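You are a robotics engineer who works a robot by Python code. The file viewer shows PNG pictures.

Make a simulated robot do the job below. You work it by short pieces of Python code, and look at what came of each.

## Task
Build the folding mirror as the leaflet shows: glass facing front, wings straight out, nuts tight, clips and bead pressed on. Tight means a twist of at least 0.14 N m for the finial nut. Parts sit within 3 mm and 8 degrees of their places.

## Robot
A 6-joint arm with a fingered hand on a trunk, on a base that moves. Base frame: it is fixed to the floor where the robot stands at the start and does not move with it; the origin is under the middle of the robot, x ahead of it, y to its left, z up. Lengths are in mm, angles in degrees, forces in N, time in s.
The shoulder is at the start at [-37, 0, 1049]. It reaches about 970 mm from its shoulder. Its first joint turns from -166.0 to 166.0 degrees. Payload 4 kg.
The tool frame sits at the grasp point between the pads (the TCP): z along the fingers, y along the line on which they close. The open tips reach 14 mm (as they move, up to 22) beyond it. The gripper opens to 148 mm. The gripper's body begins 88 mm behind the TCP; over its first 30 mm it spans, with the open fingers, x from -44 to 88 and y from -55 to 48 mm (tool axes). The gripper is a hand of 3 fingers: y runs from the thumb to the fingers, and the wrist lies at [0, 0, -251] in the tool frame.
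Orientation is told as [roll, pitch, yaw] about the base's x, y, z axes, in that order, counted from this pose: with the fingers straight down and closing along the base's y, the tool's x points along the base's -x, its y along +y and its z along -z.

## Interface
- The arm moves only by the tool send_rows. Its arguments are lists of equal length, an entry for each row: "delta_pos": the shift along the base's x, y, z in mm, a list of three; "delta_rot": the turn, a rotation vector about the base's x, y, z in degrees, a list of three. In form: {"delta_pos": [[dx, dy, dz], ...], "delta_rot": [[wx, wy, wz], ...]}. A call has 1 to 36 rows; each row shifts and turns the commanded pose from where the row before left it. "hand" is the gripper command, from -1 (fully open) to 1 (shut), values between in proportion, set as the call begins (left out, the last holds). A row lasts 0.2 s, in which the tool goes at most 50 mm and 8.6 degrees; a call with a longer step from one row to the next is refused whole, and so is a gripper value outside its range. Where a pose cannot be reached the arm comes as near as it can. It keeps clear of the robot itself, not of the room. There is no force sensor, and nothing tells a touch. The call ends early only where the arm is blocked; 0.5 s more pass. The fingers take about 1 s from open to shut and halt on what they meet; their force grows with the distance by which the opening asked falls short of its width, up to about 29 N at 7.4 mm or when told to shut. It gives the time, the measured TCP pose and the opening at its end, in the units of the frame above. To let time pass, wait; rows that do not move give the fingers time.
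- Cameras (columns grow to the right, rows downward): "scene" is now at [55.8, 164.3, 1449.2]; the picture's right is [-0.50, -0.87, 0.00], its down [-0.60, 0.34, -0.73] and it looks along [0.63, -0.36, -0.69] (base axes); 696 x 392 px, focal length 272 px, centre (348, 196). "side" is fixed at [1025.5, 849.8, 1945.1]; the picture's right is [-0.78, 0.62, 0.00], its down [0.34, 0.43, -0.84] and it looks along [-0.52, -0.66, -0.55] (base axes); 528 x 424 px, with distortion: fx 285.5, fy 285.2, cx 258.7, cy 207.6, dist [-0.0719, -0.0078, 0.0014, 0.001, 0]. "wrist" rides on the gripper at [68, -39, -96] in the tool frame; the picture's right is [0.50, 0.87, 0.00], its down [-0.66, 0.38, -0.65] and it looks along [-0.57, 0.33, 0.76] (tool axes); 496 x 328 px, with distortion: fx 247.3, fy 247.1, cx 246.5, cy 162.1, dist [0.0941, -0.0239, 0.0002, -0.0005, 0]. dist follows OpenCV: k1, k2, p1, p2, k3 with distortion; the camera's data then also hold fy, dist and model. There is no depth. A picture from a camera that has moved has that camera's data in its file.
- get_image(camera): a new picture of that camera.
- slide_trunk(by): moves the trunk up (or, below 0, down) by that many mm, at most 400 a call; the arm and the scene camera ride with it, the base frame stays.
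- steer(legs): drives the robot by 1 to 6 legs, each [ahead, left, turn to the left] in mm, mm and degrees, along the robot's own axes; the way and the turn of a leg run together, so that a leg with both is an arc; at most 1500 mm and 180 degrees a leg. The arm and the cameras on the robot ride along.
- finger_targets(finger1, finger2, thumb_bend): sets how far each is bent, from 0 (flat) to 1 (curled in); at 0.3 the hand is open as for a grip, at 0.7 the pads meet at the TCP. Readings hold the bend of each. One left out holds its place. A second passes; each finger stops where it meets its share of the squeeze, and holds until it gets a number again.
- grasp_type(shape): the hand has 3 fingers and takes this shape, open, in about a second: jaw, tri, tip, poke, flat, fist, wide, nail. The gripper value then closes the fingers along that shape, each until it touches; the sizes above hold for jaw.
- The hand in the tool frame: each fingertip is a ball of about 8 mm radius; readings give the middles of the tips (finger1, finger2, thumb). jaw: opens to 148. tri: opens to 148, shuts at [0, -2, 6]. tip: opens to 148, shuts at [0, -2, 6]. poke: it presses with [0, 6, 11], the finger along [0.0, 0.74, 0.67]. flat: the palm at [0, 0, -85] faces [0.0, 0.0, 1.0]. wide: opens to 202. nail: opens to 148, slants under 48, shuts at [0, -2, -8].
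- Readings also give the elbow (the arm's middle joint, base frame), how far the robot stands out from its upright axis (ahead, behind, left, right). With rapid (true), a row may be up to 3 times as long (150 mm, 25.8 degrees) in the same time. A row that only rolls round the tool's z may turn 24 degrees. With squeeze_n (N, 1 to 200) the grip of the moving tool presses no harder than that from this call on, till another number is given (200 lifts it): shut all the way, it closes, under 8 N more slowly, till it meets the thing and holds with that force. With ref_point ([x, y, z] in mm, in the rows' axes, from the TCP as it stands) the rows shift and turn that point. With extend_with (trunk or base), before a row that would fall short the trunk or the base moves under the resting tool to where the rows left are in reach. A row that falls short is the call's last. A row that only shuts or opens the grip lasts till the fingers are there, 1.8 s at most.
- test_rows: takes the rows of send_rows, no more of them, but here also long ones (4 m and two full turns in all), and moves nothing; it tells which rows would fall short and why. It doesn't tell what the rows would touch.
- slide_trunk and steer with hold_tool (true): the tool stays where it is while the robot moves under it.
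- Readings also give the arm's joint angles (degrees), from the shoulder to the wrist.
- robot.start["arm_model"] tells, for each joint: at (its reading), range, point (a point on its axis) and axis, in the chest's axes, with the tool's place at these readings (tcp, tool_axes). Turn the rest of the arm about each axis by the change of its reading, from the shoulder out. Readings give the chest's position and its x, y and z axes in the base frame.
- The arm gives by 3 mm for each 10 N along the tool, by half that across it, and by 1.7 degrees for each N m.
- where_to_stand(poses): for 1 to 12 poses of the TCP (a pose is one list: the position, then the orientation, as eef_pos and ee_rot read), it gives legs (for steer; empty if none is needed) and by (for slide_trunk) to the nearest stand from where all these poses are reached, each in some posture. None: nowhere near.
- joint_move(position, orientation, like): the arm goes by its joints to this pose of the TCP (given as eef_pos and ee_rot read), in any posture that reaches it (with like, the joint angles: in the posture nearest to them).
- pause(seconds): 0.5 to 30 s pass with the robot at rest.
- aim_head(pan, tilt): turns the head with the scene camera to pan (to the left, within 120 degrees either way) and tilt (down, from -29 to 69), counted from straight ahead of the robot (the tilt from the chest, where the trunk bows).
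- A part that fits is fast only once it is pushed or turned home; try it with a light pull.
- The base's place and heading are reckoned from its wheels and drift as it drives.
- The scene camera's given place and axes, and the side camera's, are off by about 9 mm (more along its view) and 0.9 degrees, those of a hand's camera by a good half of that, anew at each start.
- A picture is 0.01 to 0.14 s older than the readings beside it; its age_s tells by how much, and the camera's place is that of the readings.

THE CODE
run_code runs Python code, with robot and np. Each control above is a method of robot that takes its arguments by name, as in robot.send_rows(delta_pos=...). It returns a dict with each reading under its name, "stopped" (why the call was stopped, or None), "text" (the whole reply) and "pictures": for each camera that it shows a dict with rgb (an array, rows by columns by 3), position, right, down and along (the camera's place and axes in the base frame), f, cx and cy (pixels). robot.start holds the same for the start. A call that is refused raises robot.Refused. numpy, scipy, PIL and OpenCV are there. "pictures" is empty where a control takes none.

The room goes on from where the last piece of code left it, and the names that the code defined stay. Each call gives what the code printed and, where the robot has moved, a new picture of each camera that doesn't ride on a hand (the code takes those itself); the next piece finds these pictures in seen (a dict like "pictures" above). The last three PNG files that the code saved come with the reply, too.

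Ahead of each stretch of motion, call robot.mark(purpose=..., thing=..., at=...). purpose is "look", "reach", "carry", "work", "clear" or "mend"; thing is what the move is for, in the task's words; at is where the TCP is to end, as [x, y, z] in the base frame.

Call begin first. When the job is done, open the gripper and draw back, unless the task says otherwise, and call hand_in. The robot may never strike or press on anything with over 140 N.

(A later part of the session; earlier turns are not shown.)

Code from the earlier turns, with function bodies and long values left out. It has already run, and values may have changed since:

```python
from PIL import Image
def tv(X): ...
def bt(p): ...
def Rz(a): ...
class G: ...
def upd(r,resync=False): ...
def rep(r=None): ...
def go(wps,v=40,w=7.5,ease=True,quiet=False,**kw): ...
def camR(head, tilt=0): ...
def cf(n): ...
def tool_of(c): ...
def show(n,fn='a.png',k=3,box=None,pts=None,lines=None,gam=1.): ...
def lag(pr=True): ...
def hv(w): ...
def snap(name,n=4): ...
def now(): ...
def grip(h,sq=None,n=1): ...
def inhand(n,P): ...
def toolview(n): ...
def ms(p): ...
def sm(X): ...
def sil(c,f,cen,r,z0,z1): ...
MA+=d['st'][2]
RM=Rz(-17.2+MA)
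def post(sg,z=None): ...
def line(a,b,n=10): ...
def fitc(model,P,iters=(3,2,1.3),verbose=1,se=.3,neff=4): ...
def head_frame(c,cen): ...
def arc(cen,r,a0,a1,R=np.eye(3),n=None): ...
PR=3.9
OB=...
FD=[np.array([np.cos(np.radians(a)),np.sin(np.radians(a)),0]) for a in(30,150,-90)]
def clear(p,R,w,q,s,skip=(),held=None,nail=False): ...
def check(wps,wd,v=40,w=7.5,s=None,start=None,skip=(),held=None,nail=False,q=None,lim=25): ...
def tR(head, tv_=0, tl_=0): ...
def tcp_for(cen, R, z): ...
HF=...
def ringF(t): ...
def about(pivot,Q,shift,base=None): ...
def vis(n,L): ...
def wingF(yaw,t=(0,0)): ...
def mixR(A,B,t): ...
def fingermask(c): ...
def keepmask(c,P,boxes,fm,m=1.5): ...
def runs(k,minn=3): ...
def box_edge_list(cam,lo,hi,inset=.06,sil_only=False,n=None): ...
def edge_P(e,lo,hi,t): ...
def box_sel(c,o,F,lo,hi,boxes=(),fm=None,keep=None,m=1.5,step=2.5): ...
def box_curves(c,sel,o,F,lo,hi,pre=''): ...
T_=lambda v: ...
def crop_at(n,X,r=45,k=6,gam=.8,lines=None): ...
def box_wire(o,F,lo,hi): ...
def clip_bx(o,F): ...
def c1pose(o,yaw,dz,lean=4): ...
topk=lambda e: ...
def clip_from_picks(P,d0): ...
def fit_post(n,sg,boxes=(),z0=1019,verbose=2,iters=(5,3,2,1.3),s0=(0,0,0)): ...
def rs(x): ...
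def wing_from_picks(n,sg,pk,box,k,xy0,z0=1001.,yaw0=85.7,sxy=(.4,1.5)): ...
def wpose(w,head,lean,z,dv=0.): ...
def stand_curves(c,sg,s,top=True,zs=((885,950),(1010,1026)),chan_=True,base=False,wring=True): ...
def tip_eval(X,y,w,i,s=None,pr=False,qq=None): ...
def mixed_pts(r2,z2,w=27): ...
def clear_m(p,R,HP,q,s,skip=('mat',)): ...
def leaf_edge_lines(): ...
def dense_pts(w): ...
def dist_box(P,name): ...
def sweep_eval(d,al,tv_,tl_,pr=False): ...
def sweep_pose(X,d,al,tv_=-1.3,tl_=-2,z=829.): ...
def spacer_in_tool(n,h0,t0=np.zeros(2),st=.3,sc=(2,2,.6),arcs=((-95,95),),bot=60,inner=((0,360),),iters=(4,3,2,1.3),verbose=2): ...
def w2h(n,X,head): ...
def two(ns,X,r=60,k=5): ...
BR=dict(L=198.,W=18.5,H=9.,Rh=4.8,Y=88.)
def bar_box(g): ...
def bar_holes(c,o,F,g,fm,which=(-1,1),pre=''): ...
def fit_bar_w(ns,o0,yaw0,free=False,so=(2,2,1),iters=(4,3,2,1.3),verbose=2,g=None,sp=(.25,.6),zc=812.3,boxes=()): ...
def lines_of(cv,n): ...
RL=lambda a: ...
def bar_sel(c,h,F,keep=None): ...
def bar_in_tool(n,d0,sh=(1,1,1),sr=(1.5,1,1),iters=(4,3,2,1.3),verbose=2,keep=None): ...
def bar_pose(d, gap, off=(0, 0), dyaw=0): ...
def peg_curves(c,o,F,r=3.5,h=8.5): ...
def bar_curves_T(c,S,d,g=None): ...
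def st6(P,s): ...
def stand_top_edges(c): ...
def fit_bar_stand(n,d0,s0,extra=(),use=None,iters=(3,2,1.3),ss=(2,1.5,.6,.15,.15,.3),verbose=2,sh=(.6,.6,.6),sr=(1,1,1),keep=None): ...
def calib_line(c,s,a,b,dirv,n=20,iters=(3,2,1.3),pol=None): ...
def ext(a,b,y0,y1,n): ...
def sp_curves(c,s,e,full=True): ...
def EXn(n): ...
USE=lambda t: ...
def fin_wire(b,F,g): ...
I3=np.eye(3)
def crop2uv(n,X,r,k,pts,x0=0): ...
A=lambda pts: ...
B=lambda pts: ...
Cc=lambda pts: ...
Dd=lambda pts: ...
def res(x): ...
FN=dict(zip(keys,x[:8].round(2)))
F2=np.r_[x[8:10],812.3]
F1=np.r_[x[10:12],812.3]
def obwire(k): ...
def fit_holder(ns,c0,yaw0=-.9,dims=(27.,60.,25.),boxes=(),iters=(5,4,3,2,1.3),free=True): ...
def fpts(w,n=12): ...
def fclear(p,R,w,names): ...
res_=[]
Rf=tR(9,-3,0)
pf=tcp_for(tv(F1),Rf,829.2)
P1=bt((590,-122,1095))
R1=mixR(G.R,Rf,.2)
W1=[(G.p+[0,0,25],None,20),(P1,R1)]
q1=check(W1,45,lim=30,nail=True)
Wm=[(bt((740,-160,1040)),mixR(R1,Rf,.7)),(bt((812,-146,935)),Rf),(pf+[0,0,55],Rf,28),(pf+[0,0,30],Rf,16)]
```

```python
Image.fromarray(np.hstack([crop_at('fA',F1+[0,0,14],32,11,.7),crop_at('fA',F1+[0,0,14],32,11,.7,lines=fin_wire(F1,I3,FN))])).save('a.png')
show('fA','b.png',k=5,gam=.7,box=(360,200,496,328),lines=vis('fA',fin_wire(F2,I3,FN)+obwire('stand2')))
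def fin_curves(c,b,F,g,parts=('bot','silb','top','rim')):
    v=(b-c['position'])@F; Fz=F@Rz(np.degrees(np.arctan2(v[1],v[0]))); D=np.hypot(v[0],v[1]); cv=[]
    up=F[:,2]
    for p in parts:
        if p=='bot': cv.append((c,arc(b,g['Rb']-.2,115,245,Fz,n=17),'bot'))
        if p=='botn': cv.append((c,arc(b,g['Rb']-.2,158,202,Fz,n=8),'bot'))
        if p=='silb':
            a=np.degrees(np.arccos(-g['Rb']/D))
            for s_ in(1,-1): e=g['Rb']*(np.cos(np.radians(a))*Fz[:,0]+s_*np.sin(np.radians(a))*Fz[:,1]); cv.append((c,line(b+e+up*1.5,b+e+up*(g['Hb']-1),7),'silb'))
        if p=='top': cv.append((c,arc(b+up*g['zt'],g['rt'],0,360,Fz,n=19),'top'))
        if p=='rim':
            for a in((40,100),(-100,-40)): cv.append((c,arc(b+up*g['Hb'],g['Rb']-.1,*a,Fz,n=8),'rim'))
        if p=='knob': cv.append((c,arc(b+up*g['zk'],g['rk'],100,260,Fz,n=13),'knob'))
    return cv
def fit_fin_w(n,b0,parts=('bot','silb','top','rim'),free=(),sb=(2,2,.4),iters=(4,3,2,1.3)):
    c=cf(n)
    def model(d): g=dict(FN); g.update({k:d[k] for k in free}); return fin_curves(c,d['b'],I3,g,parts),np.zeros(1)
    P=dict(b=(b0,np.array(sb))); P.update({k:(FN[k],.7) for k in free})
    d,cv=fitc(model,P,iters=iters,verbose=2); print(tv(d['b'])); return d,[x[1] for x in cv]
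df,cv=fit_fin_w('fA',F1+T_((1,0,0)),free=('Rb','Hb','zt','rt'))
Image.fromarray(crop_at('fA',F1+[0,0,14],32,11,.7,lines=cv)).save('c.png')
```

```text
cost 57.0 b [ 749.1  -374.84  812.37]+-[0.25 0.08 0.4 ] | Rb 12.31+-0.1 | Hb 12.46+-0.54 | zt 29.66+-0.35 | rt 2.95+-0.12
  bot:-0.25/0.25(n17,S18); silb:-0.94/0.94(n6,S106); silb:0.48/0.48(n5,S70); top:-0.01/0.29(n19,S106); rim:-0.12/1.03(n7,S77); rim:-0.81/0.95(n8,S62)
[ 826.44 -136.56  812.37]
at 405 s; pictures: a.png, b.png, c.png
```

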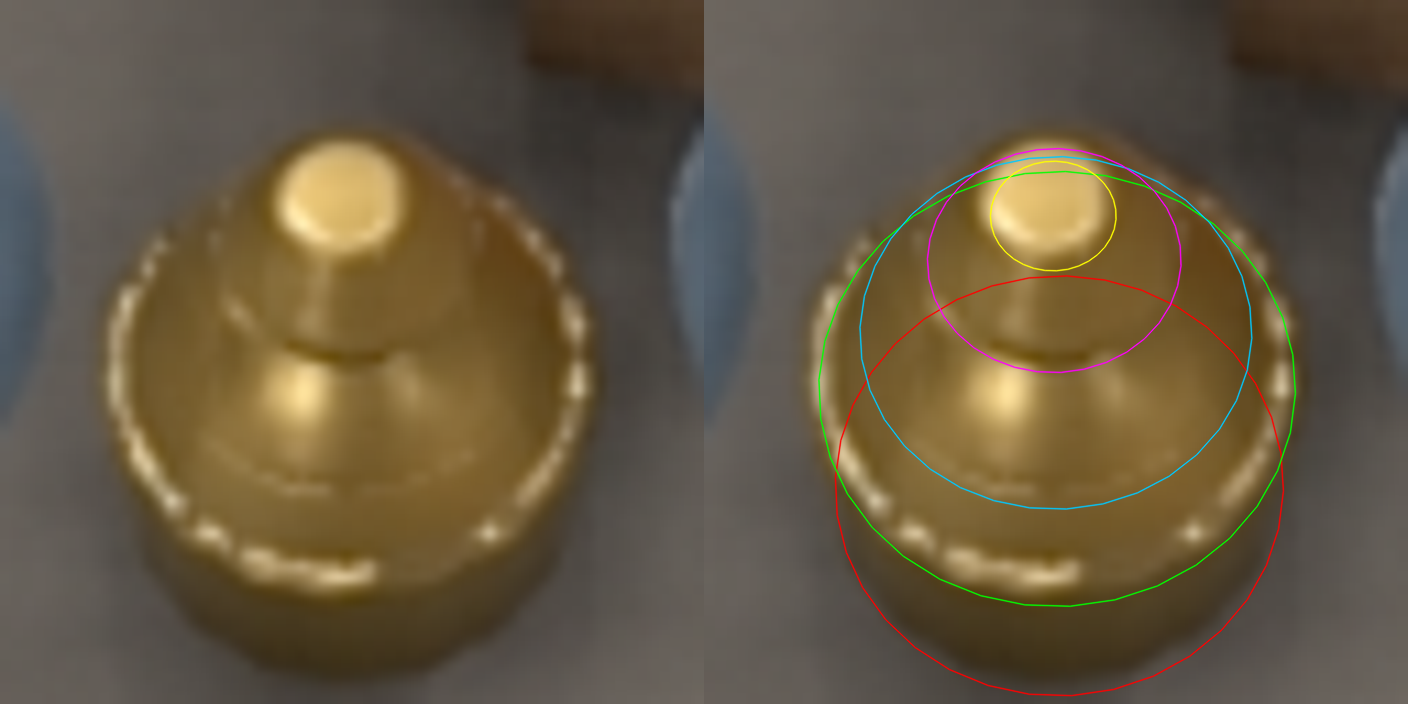

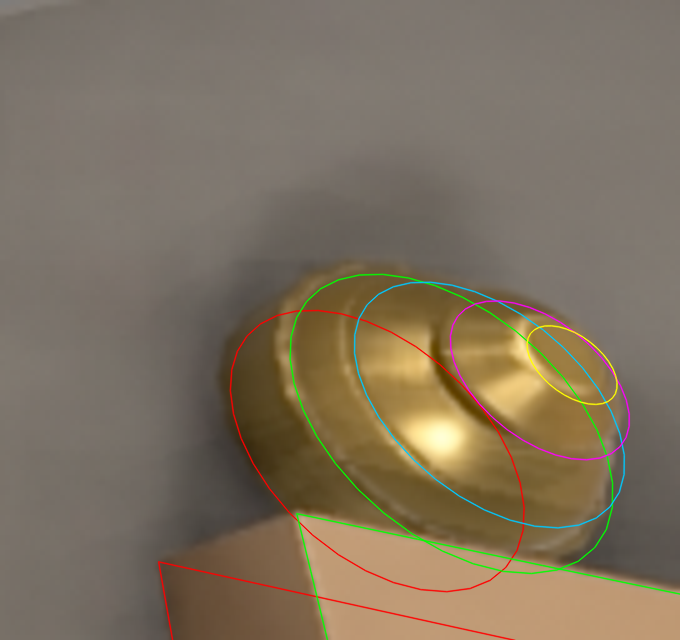

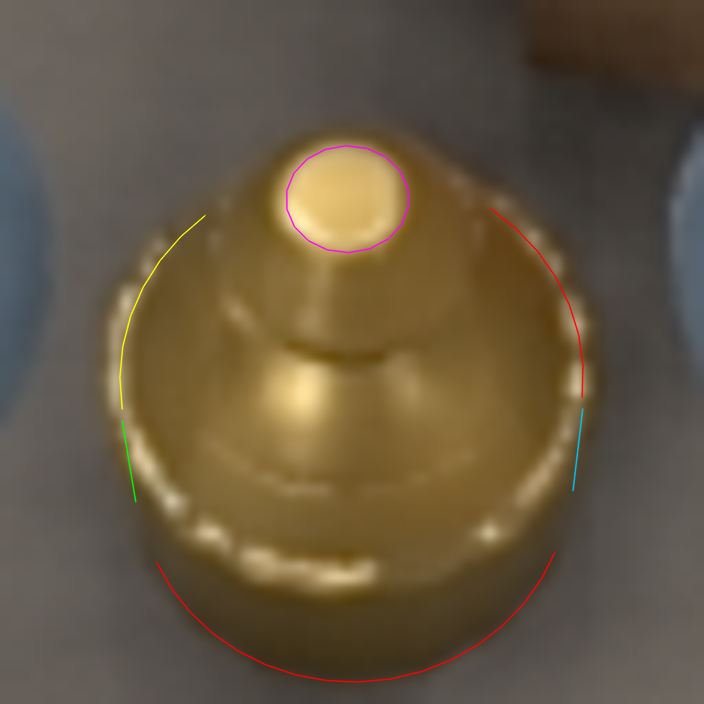

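```python
FN.update(Rb=13.,Hb=12.,zt=29.,rt=3.05,zk=24.8)
def fit_fin_w(n,b0,parts=('bot','top'),free=(),sb=(2,2,.3),iters=(4,3,2,1.3)):
    c=cf(n)
    def model(d): g=dict(FN); g.update({k:d[k] for k in free}); return fin_curves(c,d['b'],I3,g,parts),np.zeros(1)
    P=dict(b=(b0,np.array(sb))); P.update({k:(FN[k],.7) for k in free})
    d,cv=fitc(model,P,iters=iters,verbose=2); print(tv(d['b'])); return d,[x[1] for x in cv]
df,cv=fit_fin_w('fA',F1+T_((1,0,0)),free=('zt',))
F1=df['b'].copy(); F1[2]=812.3; pf=tcp_for(tv(F1),Rf,829.2); dd=pf-now()[0]; print(tv(dd))
go([(G.p+dd*[1,1,.3],None),(G.p+dd+[0,0,12],None)],v=9)
snap('fB'); lag()
df,cv=fit_fin_w('fB',F1,free=('zt',)); pT,RT=tool_of('fB'); print('err',tv(tcp_for(tv(df['b']),Rf,829.2)-pT))
show('fB','a.png',k=4,gam=.8,box=(120,70,380,300),lines=cv+vis('fB',obwire('stand1')+obwire('standC')))
```

```text
cost 3.4 b [ 749.75 -374.73  812.28]+-[0.16 0.11 0.3 ] | zt 28.83+-0.29
  bot:-0.01/0.07(n17,S17); top:0.17/0.17(n19,S110)
[ 827.03 -136.26  812.28]
[ -0.13   0.91 -32.02]
t 406.5 stop None | tcp [ 827.06 -136.54  840.9 ] cmd [ 826.4  -135.76  841.18] rot [-1.1, 2.9, -38.1] w 31.2 q [26.1, 57.8, 0.0, 72.4, 1.0, 48.4, -96.1]
true [ 826.97 -136.17  841.04] lag [ 0.57 -0.41 -0.14] rot lag [ 0.    0.08 -0.03]
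cost 3.5 b [ 750.46 -374.45  812.28]+-[0.17 0.1  0.29] | zt 28.8+-0.24
  bot:-0.01/0.19(n17,S16); top:0.08/0.09(n18,S85)
[ 827.63 -135.79  812.28]
err [  0.98   0.38 -11.84]
at 406 s; pictures: scene, side, a.png
```

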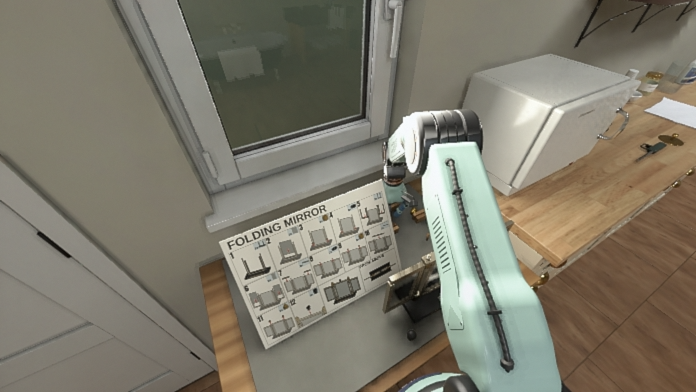

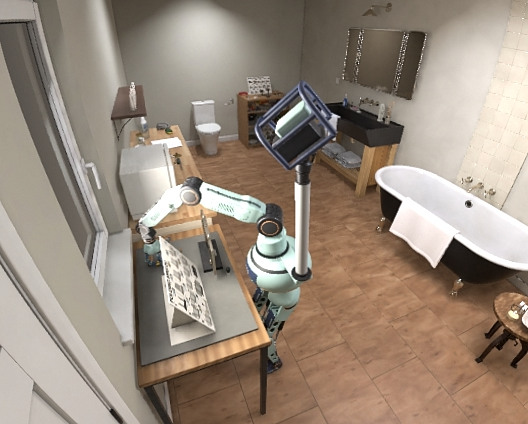

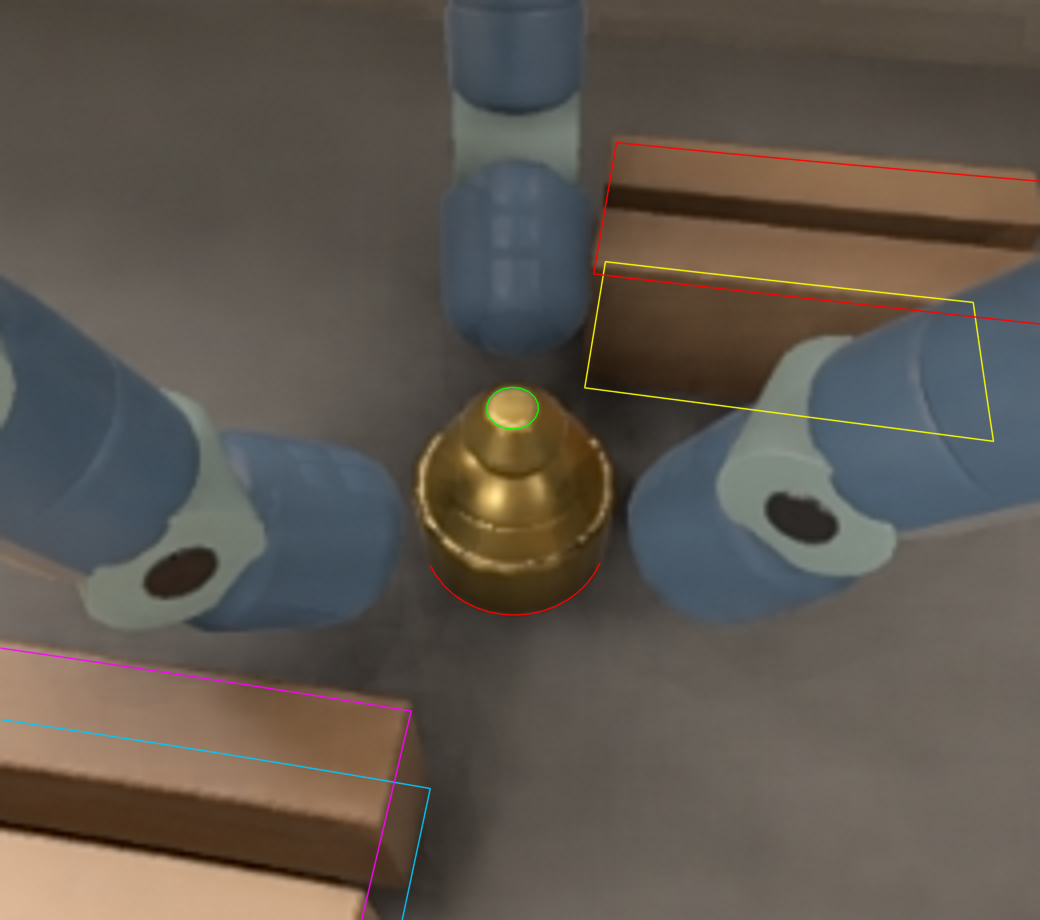

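```python
FN.update(zt=28.8)
F1=df['b'].copy()
go([(G.p+T_((1.0,.45,-4)),None),(G.p+T_((1.0,.45,-12.3)),None)],v=5)
snap('fC'); lag(); print(G.s['fingertips'])
df,cv=fit_fin_w('fC',F1,parts=('botn','top')); pT,RT=tool_of('fC'); print('err',tv(tcp_for(tv(df['b']),Rf,828.7)-pT))
show('fC','a.png',k=4,gam=.8,box=(120,70,380,300),lines=cv)
```

```text
t 407.6 stop None | tcp [ 827.41 -135.28  828.2 ] cmd [ 827.4  -135.31  828.88] rot [-1.1, 2.9, -38.1] w 31.2 q [26.0, 59.2, 0.0, 71.7, 1.0, 47.8, -95.9]
true [ 827.16 -135.51  828.42] lag [-0.24 -0.2  -0.46] rot lag [ 0.03  0.11 -0.04]
[[20.6, 11.6, 6.4], [-21.0, 11.7, 6.0], [0.3, -24.4, 5.6]]
cost 9.0 b [ 749.3  -374.12  812.08]+-[0.17 0.14 0.26]
  bot:0.13/0.19(n8,S18); top:0.13/0.30(n19,S56)
[ 826.42 -135.81  812.08]
err [-0.43 -0.3   0.28]
at 408 s; pictures: scene, side, a.png
```

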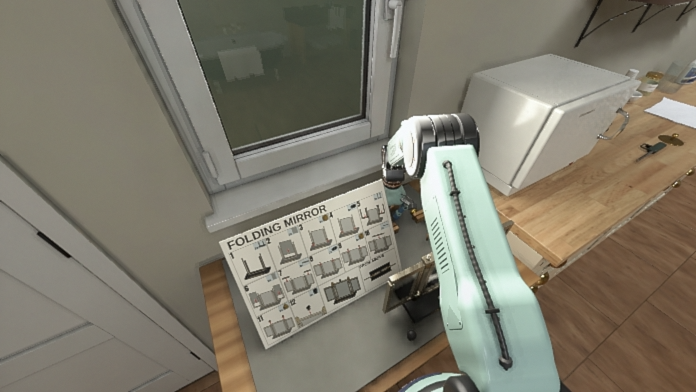

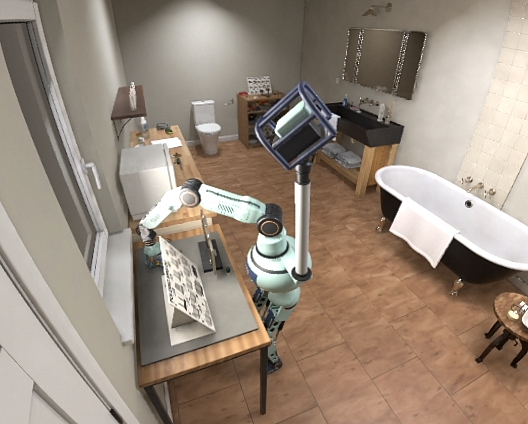

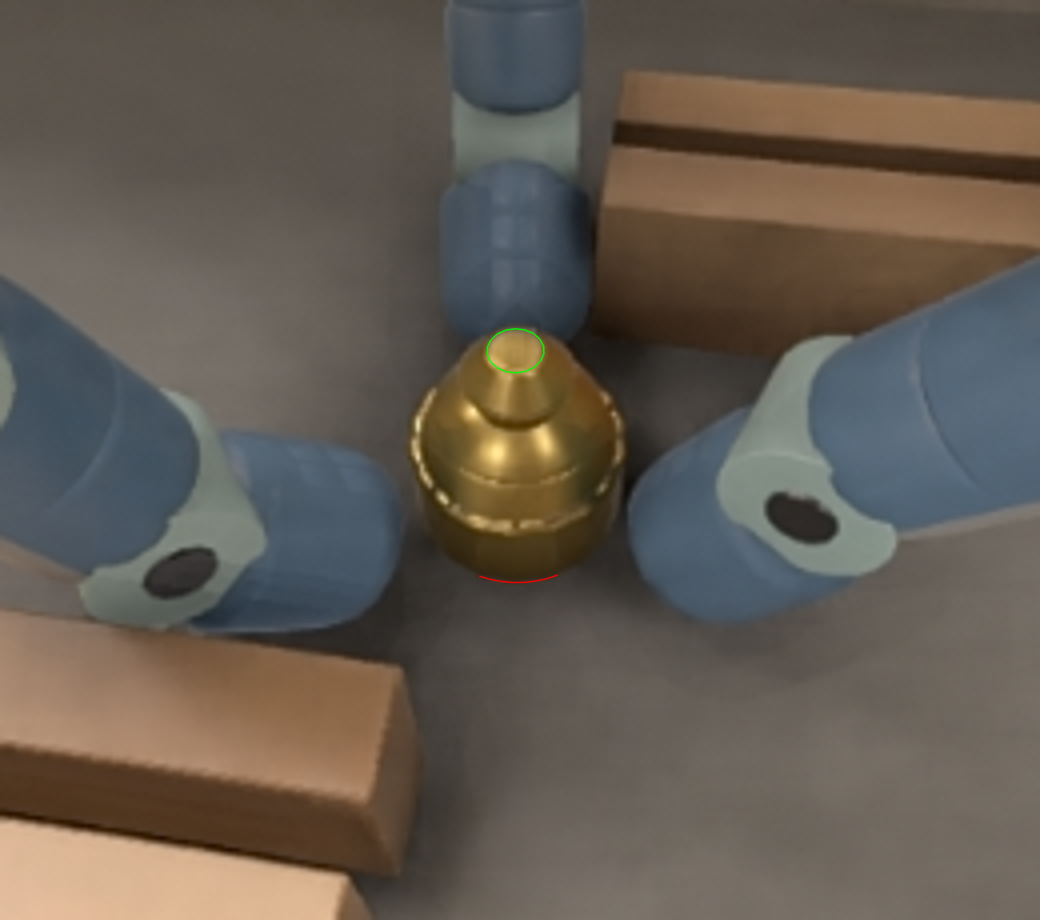

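```python
def refit_holder(n,k,boxes):
    _,c0,Rb_,h=OB[k]; c=cf(n); lo,hi=-h,h; sel=box_sel(c,c0,Rb_,lo,hi,boxes,step=2.5)
    d,cv=fitc(lambda d:(box_curves(c,sel,d['o'],Rb_,lo,hi),np.zeros(1)),dict(o=(c0,np.array([1.5,1.5,.3]))),iters=(4,3,2,1.3),verbose=2); print(k,tv(d['o'])); return (k,d['o'],Rb_,h),[x[1] for x in cv]
OB0=dict(OB); L_=[]
for k in ('stand1','standC'):
    OB[k],cv=refit_holder('fC',k,[OB['fin1'][1:]]); L_+=cv
print('now',fclear(pT,RT,32,('stand1','standC')))
for w in (32,28,24):
    print(w,[(hd,a,fclear(tcp_for(tv(df['b']),tR(hd,a,0),828.3),tR(hd,a,0),w,('stand1','standC')).round(1).tolist()) for hd in (7,8,9) for a in(-1,0)])
show('fC','a.png',k=4,gam=.8,box=(120,70,380,300),lines=L_)
```

```text
cost 50.0 o [ 713.64 -326.43  824.84]+-[0.03 0.05 0.09]
  x:-y-z:0.05/0.33(n7,S12); x:-y+z:0.16/0.41(n10,S34); x:+y+z:-0.01/0.13(n10,S91); y:-z-x:0.06/0.08(n10,S50); y:+z-x:-0.02/0.12(n16,S56); y:+z+x:-0.13/0.13(n5,S66); y:+z+x:0.52/0.55(n16,S46); z:-x+y:-0.92/0.92(n5,S51); z:+x-y:-0.17/0.27(n10,S18)
stand1 [ 778.25 -100.81  824.84]
cost 20.2 o [ 778.11 -421.26  824.62]+-[0.15 0.09 0.14]
  x:-y+z:0.24/0.24(n4,S27); x:+y+z:-0.35/0.35(n11,S20); y:-z-x:0.36/0.36(n6,S11); y:+z-x:0.01/0.17(n21,S36); y:+z+x:-0.38/0.38(n24,S43); z:-x+y:0.01/0.05(n3,S39)
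standC [ 867.88 -172.33  824.62]
now [2.39 1.74]
32 [(7, -1, [1.9, 0.6]), (7, 0, [1.4, 0.6]), (8, -1, [1.4, 1.0]), (8, 0, [0.9, 1.0]), (9, -1, [0.9, 1.5]), (9, 0, [0.4, 1.5])]
28 [(7, -1, [2.9, 0.4]), (7, 0, [2.5, 0.4]), (8, -1, [2.4, 0.9]), (8, 0, [2.0, 0.9]), (9, -1, [2.0, 1.4]), (9, 0, [1.5, 1.4])]
24 [(7, -1, [4.0, 0.3]), (7, 0, [3.5, 0.3]), (8, -1, [3.5, 0.8]), (8, 0, [3.1, 0.8]), (9, -1, [3.1, 1.2]), (9, 0, [2.6, 1.3])]
at 408 s; pictures: a.png
```

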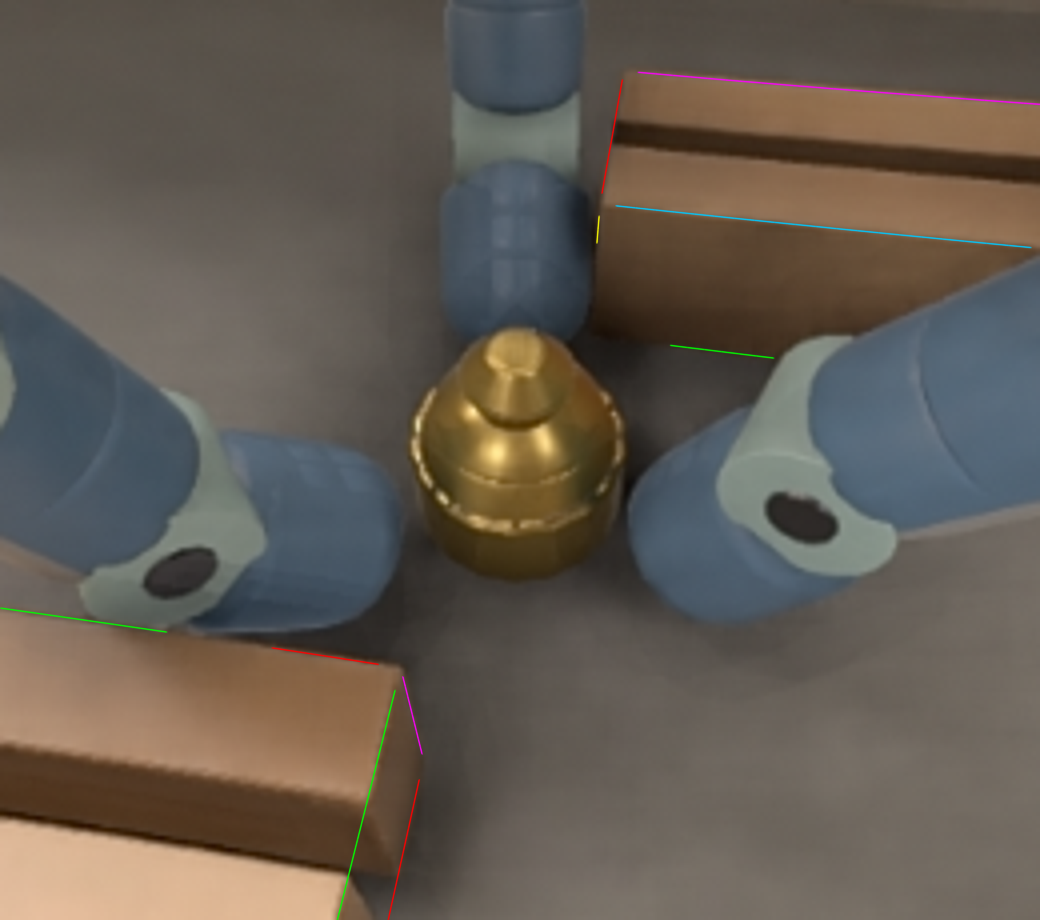

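```python
Rf0=tR(9,-.2,0); p1,R1=about(pT+RT@[0,0,6.],Rf0@G.R.T,T_((-.2,-.2,-.35)))
go([(p1,R1)],w=1.5)
snap('fD'); lag()
df,cv=fit_fin_w('fD',df['b'],parts=('botn','top')); pT,RT=tool_of('fD'); print('nut in tool',(df['b']-pT)@RT)
if np.hypot(*((df['b']-pT)@RT)[:2])<1.8:
    grip(1,15); grip(1,15); snap('fE'); lag(); show('fE','a.png',k=4,gam=.8,box=(120,70,380,300),lines=cv)
```

```text
t 408.4 stop None | tcp [ 827.44 -135.37  828.8 ] cmd [ 826.91 -135.51  828.54] rot [0.0, 0.0, -38.0] w 31.2 q [26.6, 57.6, 0.0, 75.4, 3.1, 43.1, -98.1]
true [ 826.74 -135.71  829.14] lag [-0.17 -0.2   0.6 ] rot lag [ 0.   -0.11  0.  ]
cost 6.4 b [ 750.14 -374.16  812.08]+-[0.19 0.14 0.25]
  bot:-0.00/0.14(n8,S18); top:-0.19/0.27(n19,S57)
[ 827.23 -135.61  812.08]
nut in tool [-0.45  0.28 17.06]
t 409.4 stop None | tcp [ 827.34 -135.4   828.3 ] cmd [ 826.91 -135.51  828.54] rot [0.0, 0.1, -38.0] w 21.7 q [26.6, 57.7, 0.0, 75.3, 3.1, 43.1, -98.1]
[[17.0, 8.2, 4.9], [-15.1, 8.6, 5.3], [0.4, -17.2, 4.9]] [0.64, 0.65, 0.64]
t 409.7 stop None | tcp [ 827.34 -135.4   828.4 ] cmd [ 826.91 -135.51  828.54] rot [0.0, 0.1, -38.0] w 21.6 q [26.6, 57.7, 0.0, 75.3, 3.1, 43.1, -98.1]
[[15.6, 9.0, 5.3], [-15.3, 7.8, 5.0], [0.4, -17.2, 4.9]] [0.64, 0.65, 0.64]
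true [ 826.64 -135.7   828.75] lag [-0.27 -0.19  0.21] rot lag [ 0.04 -0.04 -0.  ]
at 410 s; pictures: scene, side, a.png
```

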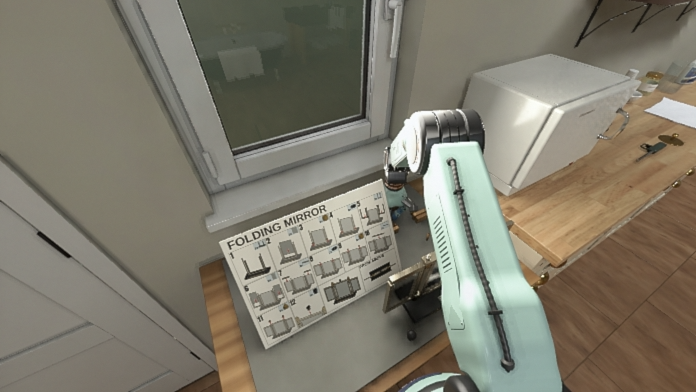

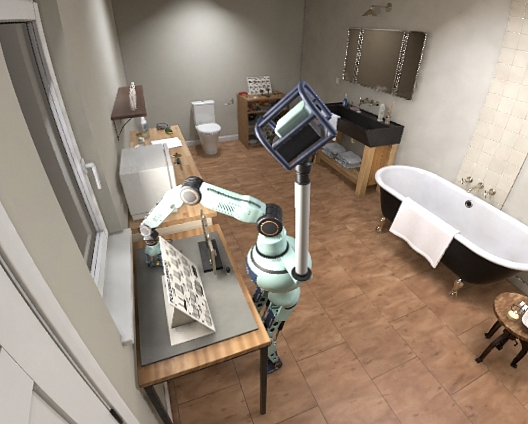

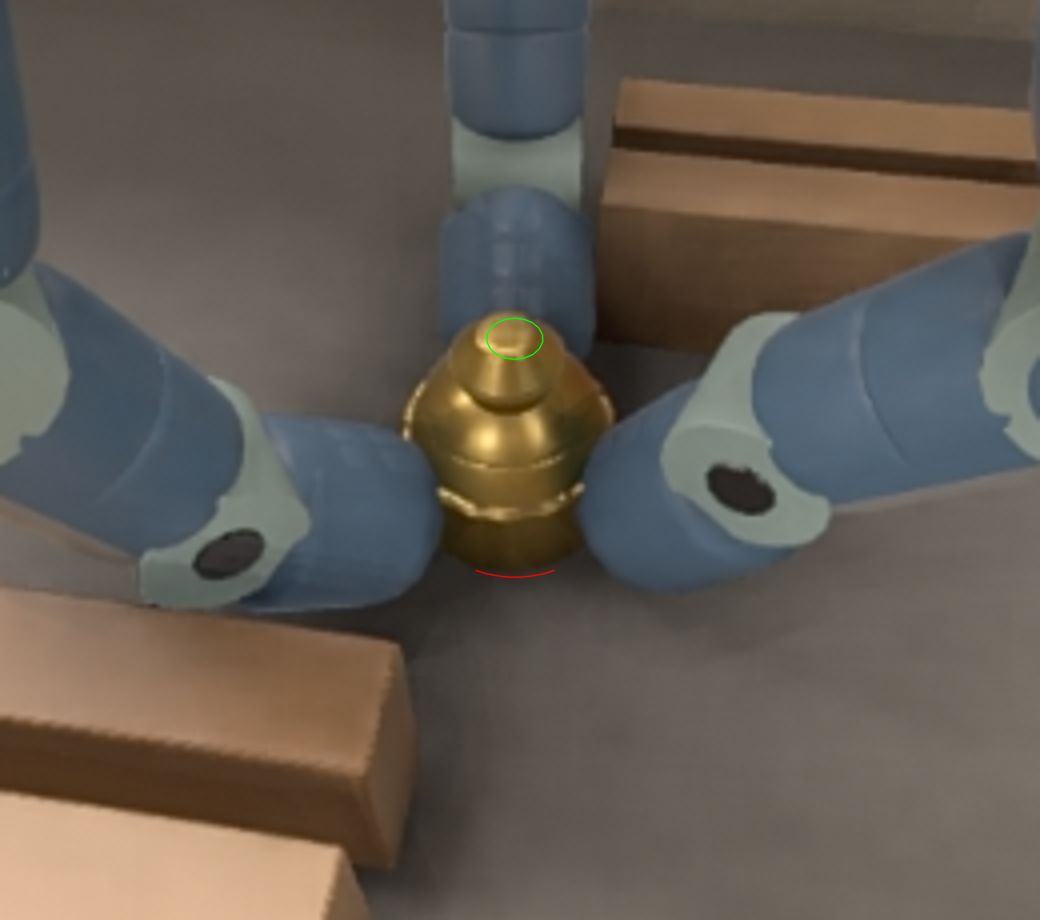

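```python
def fin_in_tool(n,d0,parts=('botn','top','knob'),sh=(1,1,1),st=1.5,iters=(4,3,2,1.3),verbose=2):
    c=toolview(n)
    d,cv=fitc(lambda d:(fin_curves(c,HF@d['h'],ringF(d['t']),FN,parts),np.zeros(1)),dict(h=(d0['h'],np.array(sh,float)),t=(d0['t'],st)),iters=iters,verbose=verbose)
    return d,[inhand(n,x[1]) for x in cv]
dn0=dict(h=np.array([0,.5,-16.7]),t=np.zeros(2))
dnE,cv=fin_in_tool('fE',dn0,sh=(1,1,.4),st=.7)
robot.mark(purpose='carry',thing='finial nut',at=post(-1,1056).tolist())
go([(G.p+[0,0,7],None)],v=2.5)
snap('fF'); lag(); print(G.s['fingertips'])
dnF,cv=fin_in_tool('fF',dnE,sh=(.5,.5,.5),st=1)
Image.fromarray(np.hstack([crop_at(n,tool_of(n)[0]-[0,0,3],42,8,.75,lines=l) for n,l in(('fE',None),('fF',cv))])).save('a.png')
```

```text
cost 16.5 h [  1.09   0.97 -16.5 ]+-[0.21 0.28 0.34] | t [-0.36 -0.11]+-[0.57 0.43]
  bot:-0.00/0.17(n8,S10); top:-0.16/0.22(n16,S48); knob:-0.17/0.84(n12,S22)
t 411.0 stop None | tcp [ 827.24 -135.75  836.  ] cmd [ 826.91 -135.51  835.54] rot [0.0, 0.1, -38.0] w 21.6 q [26.6, 56.9, 0.0, 75.5, 3.0, 43.7, -98.1]
true [ 827.79 -135.84  835.1 ] lag [ 0.88 -0.33 -0.44] rot lag [ 0.09 -0.04 -0.03]
[[15.6, 9.0, 5.3], [-15.0, 8.6, 4.4], [0.4, -17.2, 4.9]]
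cost 14.7 h [  1.17   0.79 -16.26]+-[0.22 0.3  0.39] | t [-0.69 -0.75]+-[0.62 0.48]
  bot:0.02/0.09(n8,S10); top:-0.12/0.18(n16,S54); knob:-0.29/0.49(n11,S28)
at 411 s; pictures: scene, side, a.png
```

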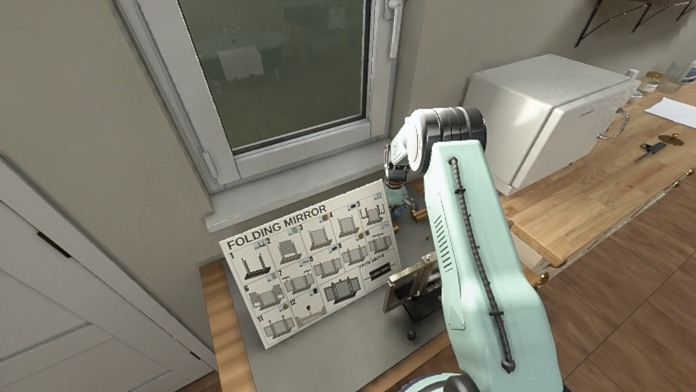

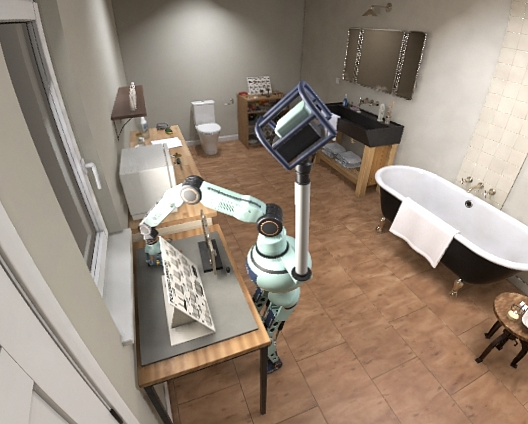

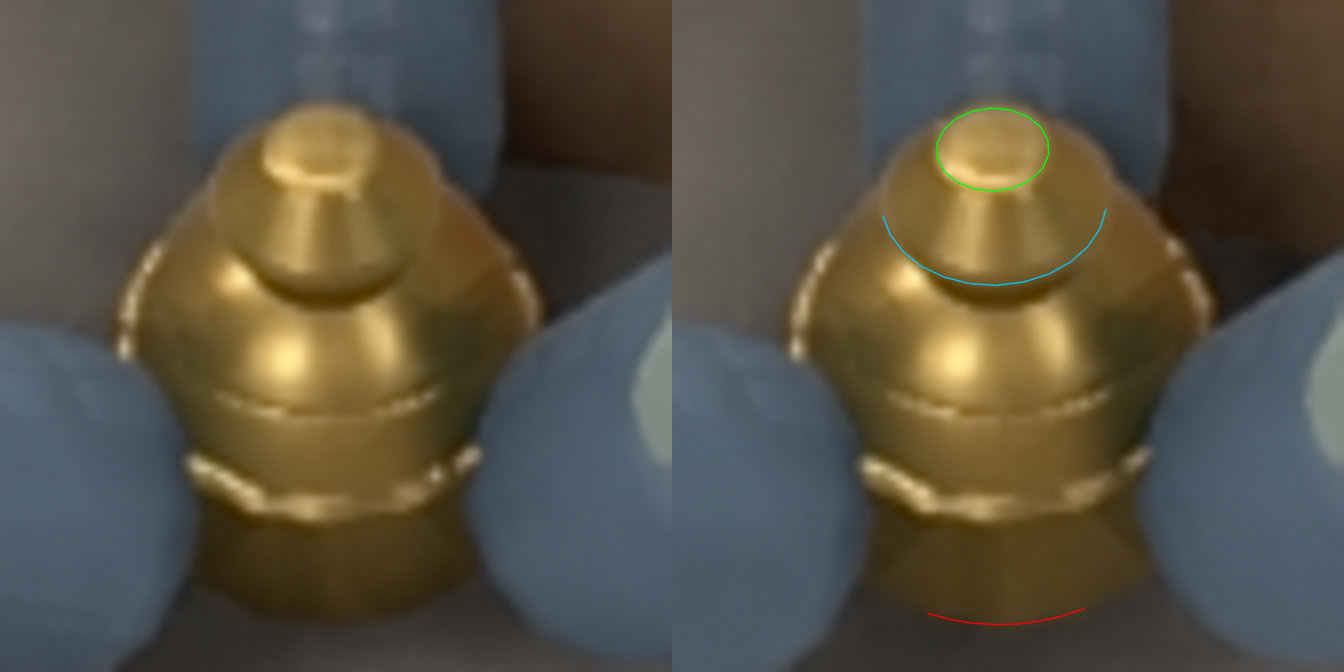

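```python
dn=dict(h=np.array([1.12,.85,-16.4]),t=np.array([-.4,-.3]))
def nut_pose(sg,dn,head,gap,s=(0,-.8,-.5),upright=True):
    R=camR(head,0) if upright else Rz(-17.2+head)@ringF(dn['t']).T
    return post(sg)+RM@np.array(s)+[0,0,gap]-R@(HF@dn['h']),R
ph,Rh=nut_pose(-1,dn,44,24); print(tv(ph))
OB.pop('fin1',None); held=np.array([[0,0,8,13.]])
W=[(G.p+[0,0,27],None,10),(G.p+T_((-4,-3,65)),None,26),(bt((790,-165,990)),mixR(G.R,Rh,.2)),(bt((680,-190,1095)),mixR(G.R,Rh,.6)),(ph+T_((30,0,22)),Rh,30),(ph,Rh,15)]
check(W,22,held=held,skip=('mat',),lim=30)
go(W,v=42)
snap('fG'); lag(); print(G.s['fingertips'])
dnG,cv=fin_in_tool('fG',dn,sh=(.5,.5,.5),st=1)
L_=cv+[arc(post(-1)+RM@[0,-.8,-.5],3.3,0,360)]+box_wire(ms((0,-1.5,1027.5)),wingF(MA+90),*bar_box(BR))
show('fG','a.png',k=5,gam=.8,box=(140,90,360,300),lines=vis('fG',L_)); show('fG','b.png',k=5,gam=.8,box=(140,90,360,300))
```

```text
[ 537.37 -192.72 1082.  ]
   standC:1.4 finger@[827.0, -136.0, 836.0]; stand1:7.0 finger@[827.0, -136.0, 836.0]; post-1:18.9 held@[537.0, -193.0, 1082.0]
   q end [  54.   11.    0.  115.    5.   52. -161.]
t 415.0 stop None | tcp [ 538.35 -191.99 1081.4 ] cmd [ 537.37 -192.72 1082.  ] rot [0.2, -0.1, -2.9] w 21.5 q [54.1, 10.9, 0.0, 114.8, 5.1, 51.8, -161.7]
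true [ 538.18 -191.96 1081.9 ] lag [ 0.8   0.76 -0.1 ] rot lag [ 0.26 -0.06  0.16]
[[16.8, 9.9, 5.2], [-15.0, 8.6, 4.4], [0.4, -17.2, 4.9]]
cost 16.5 h [  1.18   0.65 -16.07]+-[0.23 0.3  0.39] | t [0.13 0.56]+-[0.64 0.5 ]
  bot:-0.09/0.13(n8,S100); top:-0.03/0.27(n17,S106); knob:-0.08/0.42(n10,S57)
at 415 s; pictures: scene, side, a.png, b.png
```

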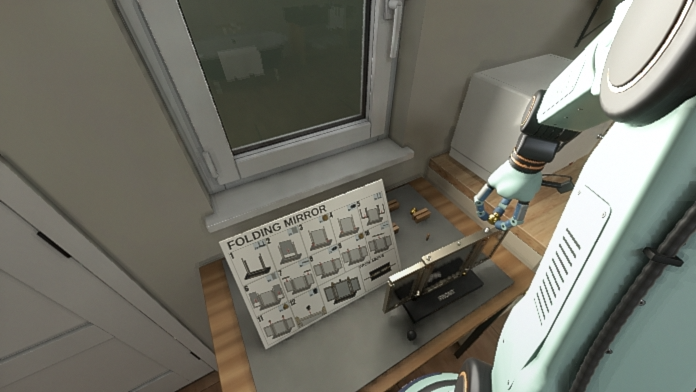

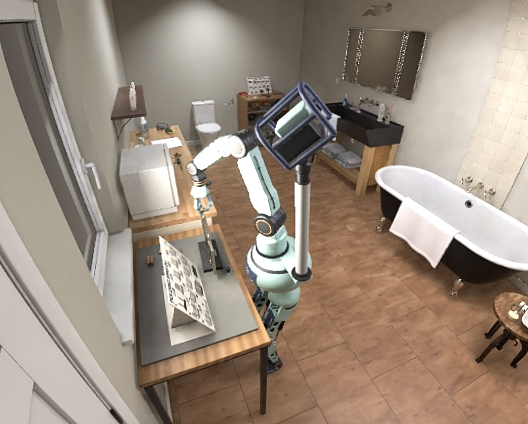

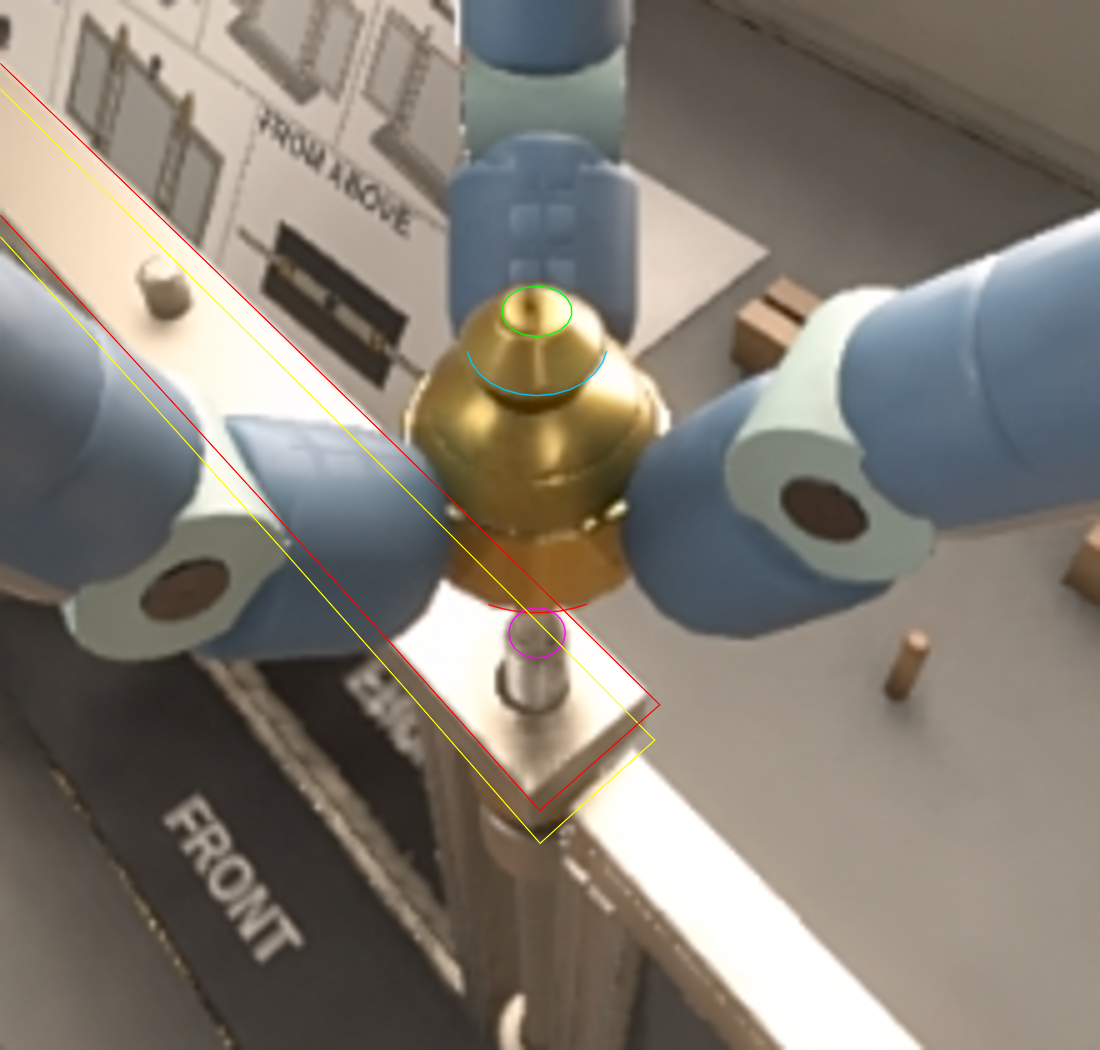

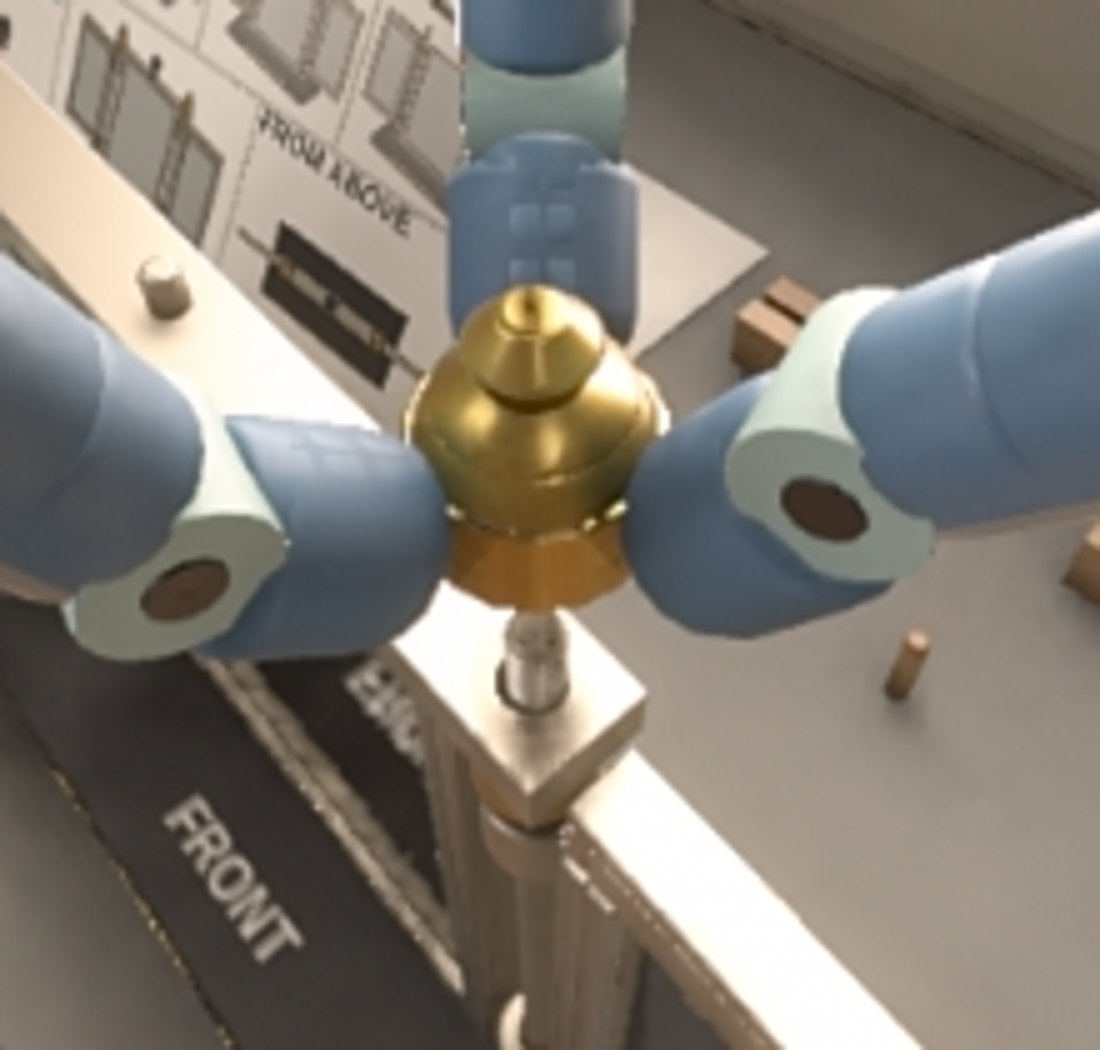

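```python
def barend_sel(c,o,sg,boxes=(),rng=30,keep=None):
    fm=fingermask(c); F=wingF(MA+90); lo,hi=bar_box(BR); sel=box_sel(c,o,F,lo,hi,list(boxes),fm=fm,step=1.5,keep=keep,m=.5); out=[]
    for e in box_edge_list((c['position']-o)@F,lo,hi):
        if keep and not keep(e): continue
        Ln=hi[e[0]]-lo[e[0]]; t=np.linspace(1.5/Ln,1-1.5/Ln,int(Ln/1.5)); Pl=edge_P(e,lo,hi,t); k=keepmask(c,o+Pl@F.T,list(boxes),fm,.5)&(np.abs(Pl[:,0]-sg*88)<rng)
        out+=[(e,t[r]) for r in runs(k)]
    return out
def nutbox(n,d): pT,RT=tool_of(n); return [(pT+RT@(HF@d['h'])+[0,0,7],Rz(-17.2+head_of(RT)+a),np.array([12.,5.,7])) for a in(0,45,90,135)]
def head_of(R): v=tv(R@HF[:,0]); return np.degrees(np.arctan2(v[1],v[0]))
def fit_barend(n,sg,o0,dn_,so=(1.5,1.5,.4),rng=30,keep=None,iters=(4,3,2,1.3),peg=False):
    c=cf(n); sel=barend_sel(c,o0,sg,nutbox(n,dn_),rng,keep); F=wingF(MA+90)
    d,cv=fitc(lambda d:(box_curves(c,sel,d['o'],F,*bar_box(BR))+(peg_curves(c,d['o'],F) if peg else []),np.zeros(1)),dict(o=(o0,np.array(so))),iters=iters,verbose=2); print('bar top centre',sm(d['o'])); return d['o'],[x[1] for x in cv]
topE=lambda e: (e[0]==0 and e[2]==1) or (e[0]==1 and e[1]==1)
oG,cvb=fit_barend('fG',-1,ms((0,.3,1027.5)),dnG,rng=140,keep=topE,peg=True)
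c=cf('fG'); zb=oG[2]
def post_curves(c,X,zb,top=True):
    Hf=head_frame(c,X); f=lambda P: np.asarray(P,float); cv=[(c,line(a,b,7),'sil') for a,b in sil(c,f,X[:2],PR,zb+3,zb+12)]
    cv.append((c,arc([X[0],X[1],zb],PR,140,220,Hf,n=7),'base'))
    if top: cv.append((c,arc([X[0],X[1],zb+14.3],3.2,110,250,Hf,n=9),'top'))
    return cv
dpo,cvp=fitc(lambda d:(post_curves(c,d['X'],zb,False),np.zeros(1)),dict(X=(post(-1)[:2]+(RM@[0,.2,0])[:2],1.)),verbose=2); print(sm(np.r_[dpo['X'],0]))
Image.fromarray(np.hstack([crop_at('fG',post(-1,1030),24,15,1.2),crop_at('fG',post(-1,1030),24,15,1.2,lines=cvb+[x[1] for x in cvp]+[arc(np.r_[dpo['X'],zb+14.3],3.3,0,360),arc(oG-RM[:,1]*88,4.72,0,360)])])).save('a.png')
```

```text
cost 17.1 o [ 489.79 -258.61 1028.14]+-[0.12 0.11 0.25]
  x:-y+z:0.11/0.11(n10,S144); x:-y+z:-0.10/0.14(n62,S134); x:+y+z:0.06/0.10(n18,S178); x:+y+z:-0.35/0.35(n29,S106); y:+z-x:0.16/0.16(n13,S176); pegbase:0.26/0.26(n11,S150); pegsil:-0.05/0.09(n5,S160); pegsil:0.22/0.22(n5,S112)
bar top centre [   0.07    0.58 1028.14]
Traceback (most recent call last):
  File "code47", line 26, in fitc
    cv,_=model(un(x)); obs=[curve_obs(s[0],s[1],sr,s[3] if len(s)>3 else None) for s in cv]
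         ~~~~~^^^^^^^
  File "code352", line 21, in <lambda>
    dpo,cvp=fitc(lambda d:(post_curves(c,d['X'],zb,False),np.zeros(1)),dict(X=(post(-1)[:2]+(RM@[0,.2,0])[:2],1.)),verbose=2); print(sm(np.r_[dpo['X'],0]))
                           ~~~~~~~~~~~^^^^^^^^^^^^^^^^^^^
  File "code352", line 17, in post_curves
    Hf=head_frame(c,X); f=lambda P: np.asarray(P,float); cv=[(c,line(a,b,7),'sil') for a,b in sil(c,f,X[:2],PR,zb+3,zb+12)]
  File "code47", line 39, in head_frame
    v=np.array(cen)-c['position']; v[2]=0; v/=np.linalg.norm(v); return np.stack([v,np.cross([0,0,1],v),[0,0,1]],1)   # x away from camera, y left
      ~~~~~~~~~~~~~^~~~~~~~~~~~~~
ValueError: operands could not be broadcast together with shapes (2,) (3,)
at 415 s; pictures: none, as the robot has not moved
```

```python
def post_curves(c,X,zb,top=True):
    Hf=head_frame(c,[X[0],X[1],zb]); f=lambda P: np.asarray(P,float); cv=[(c,line(a,b,7),'sil') for a,b in sil(c,f,X[:2],PR,zb+3,zb+12)]
    cv.append((c,arc([X[0],X[1],zb],PR,140,220,Hf,n=7),'base'))
    if top: cv.append((c,arc([X[0],X[1],zb+14.3],3.2,110,250,Hf,n=9),'top'))
    return cv
dpo,cvp=fitc(lambda d:(post_curves(c,d['X'],zb,False),np.zeros(1)),dict(X=(post(-1)[:2]+(RM@[0,.2,0])[:2],1.)),verbose=2); print(sm(np.r_[dpo['X'],0]))
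Image.fromarray(np.hstack([crop_at('fG',post(-1,1030),24,15,1.2),crop_at('fG',post(-1,1030),24,15,1.2,lines=cvb+[x[1] for x in cvp]+[arc(np.r_[dpo['X'],zb+14.3],3.3,0,360),arc(oG-RM[:,1]*88,4.72,0,360)])])).save('a.png')
```

```text
cost 24.6 X [ 456.65 -341.52]+-[0.13 0.1 ]
  sil:0.60/0.68(n7,S157); sil:0.05/0.20(n7,S147); base:-0.04/0.14(n6,S64)
[ -0.37 -88.71   0.  ]
at 415 s; pictures: a.png
```

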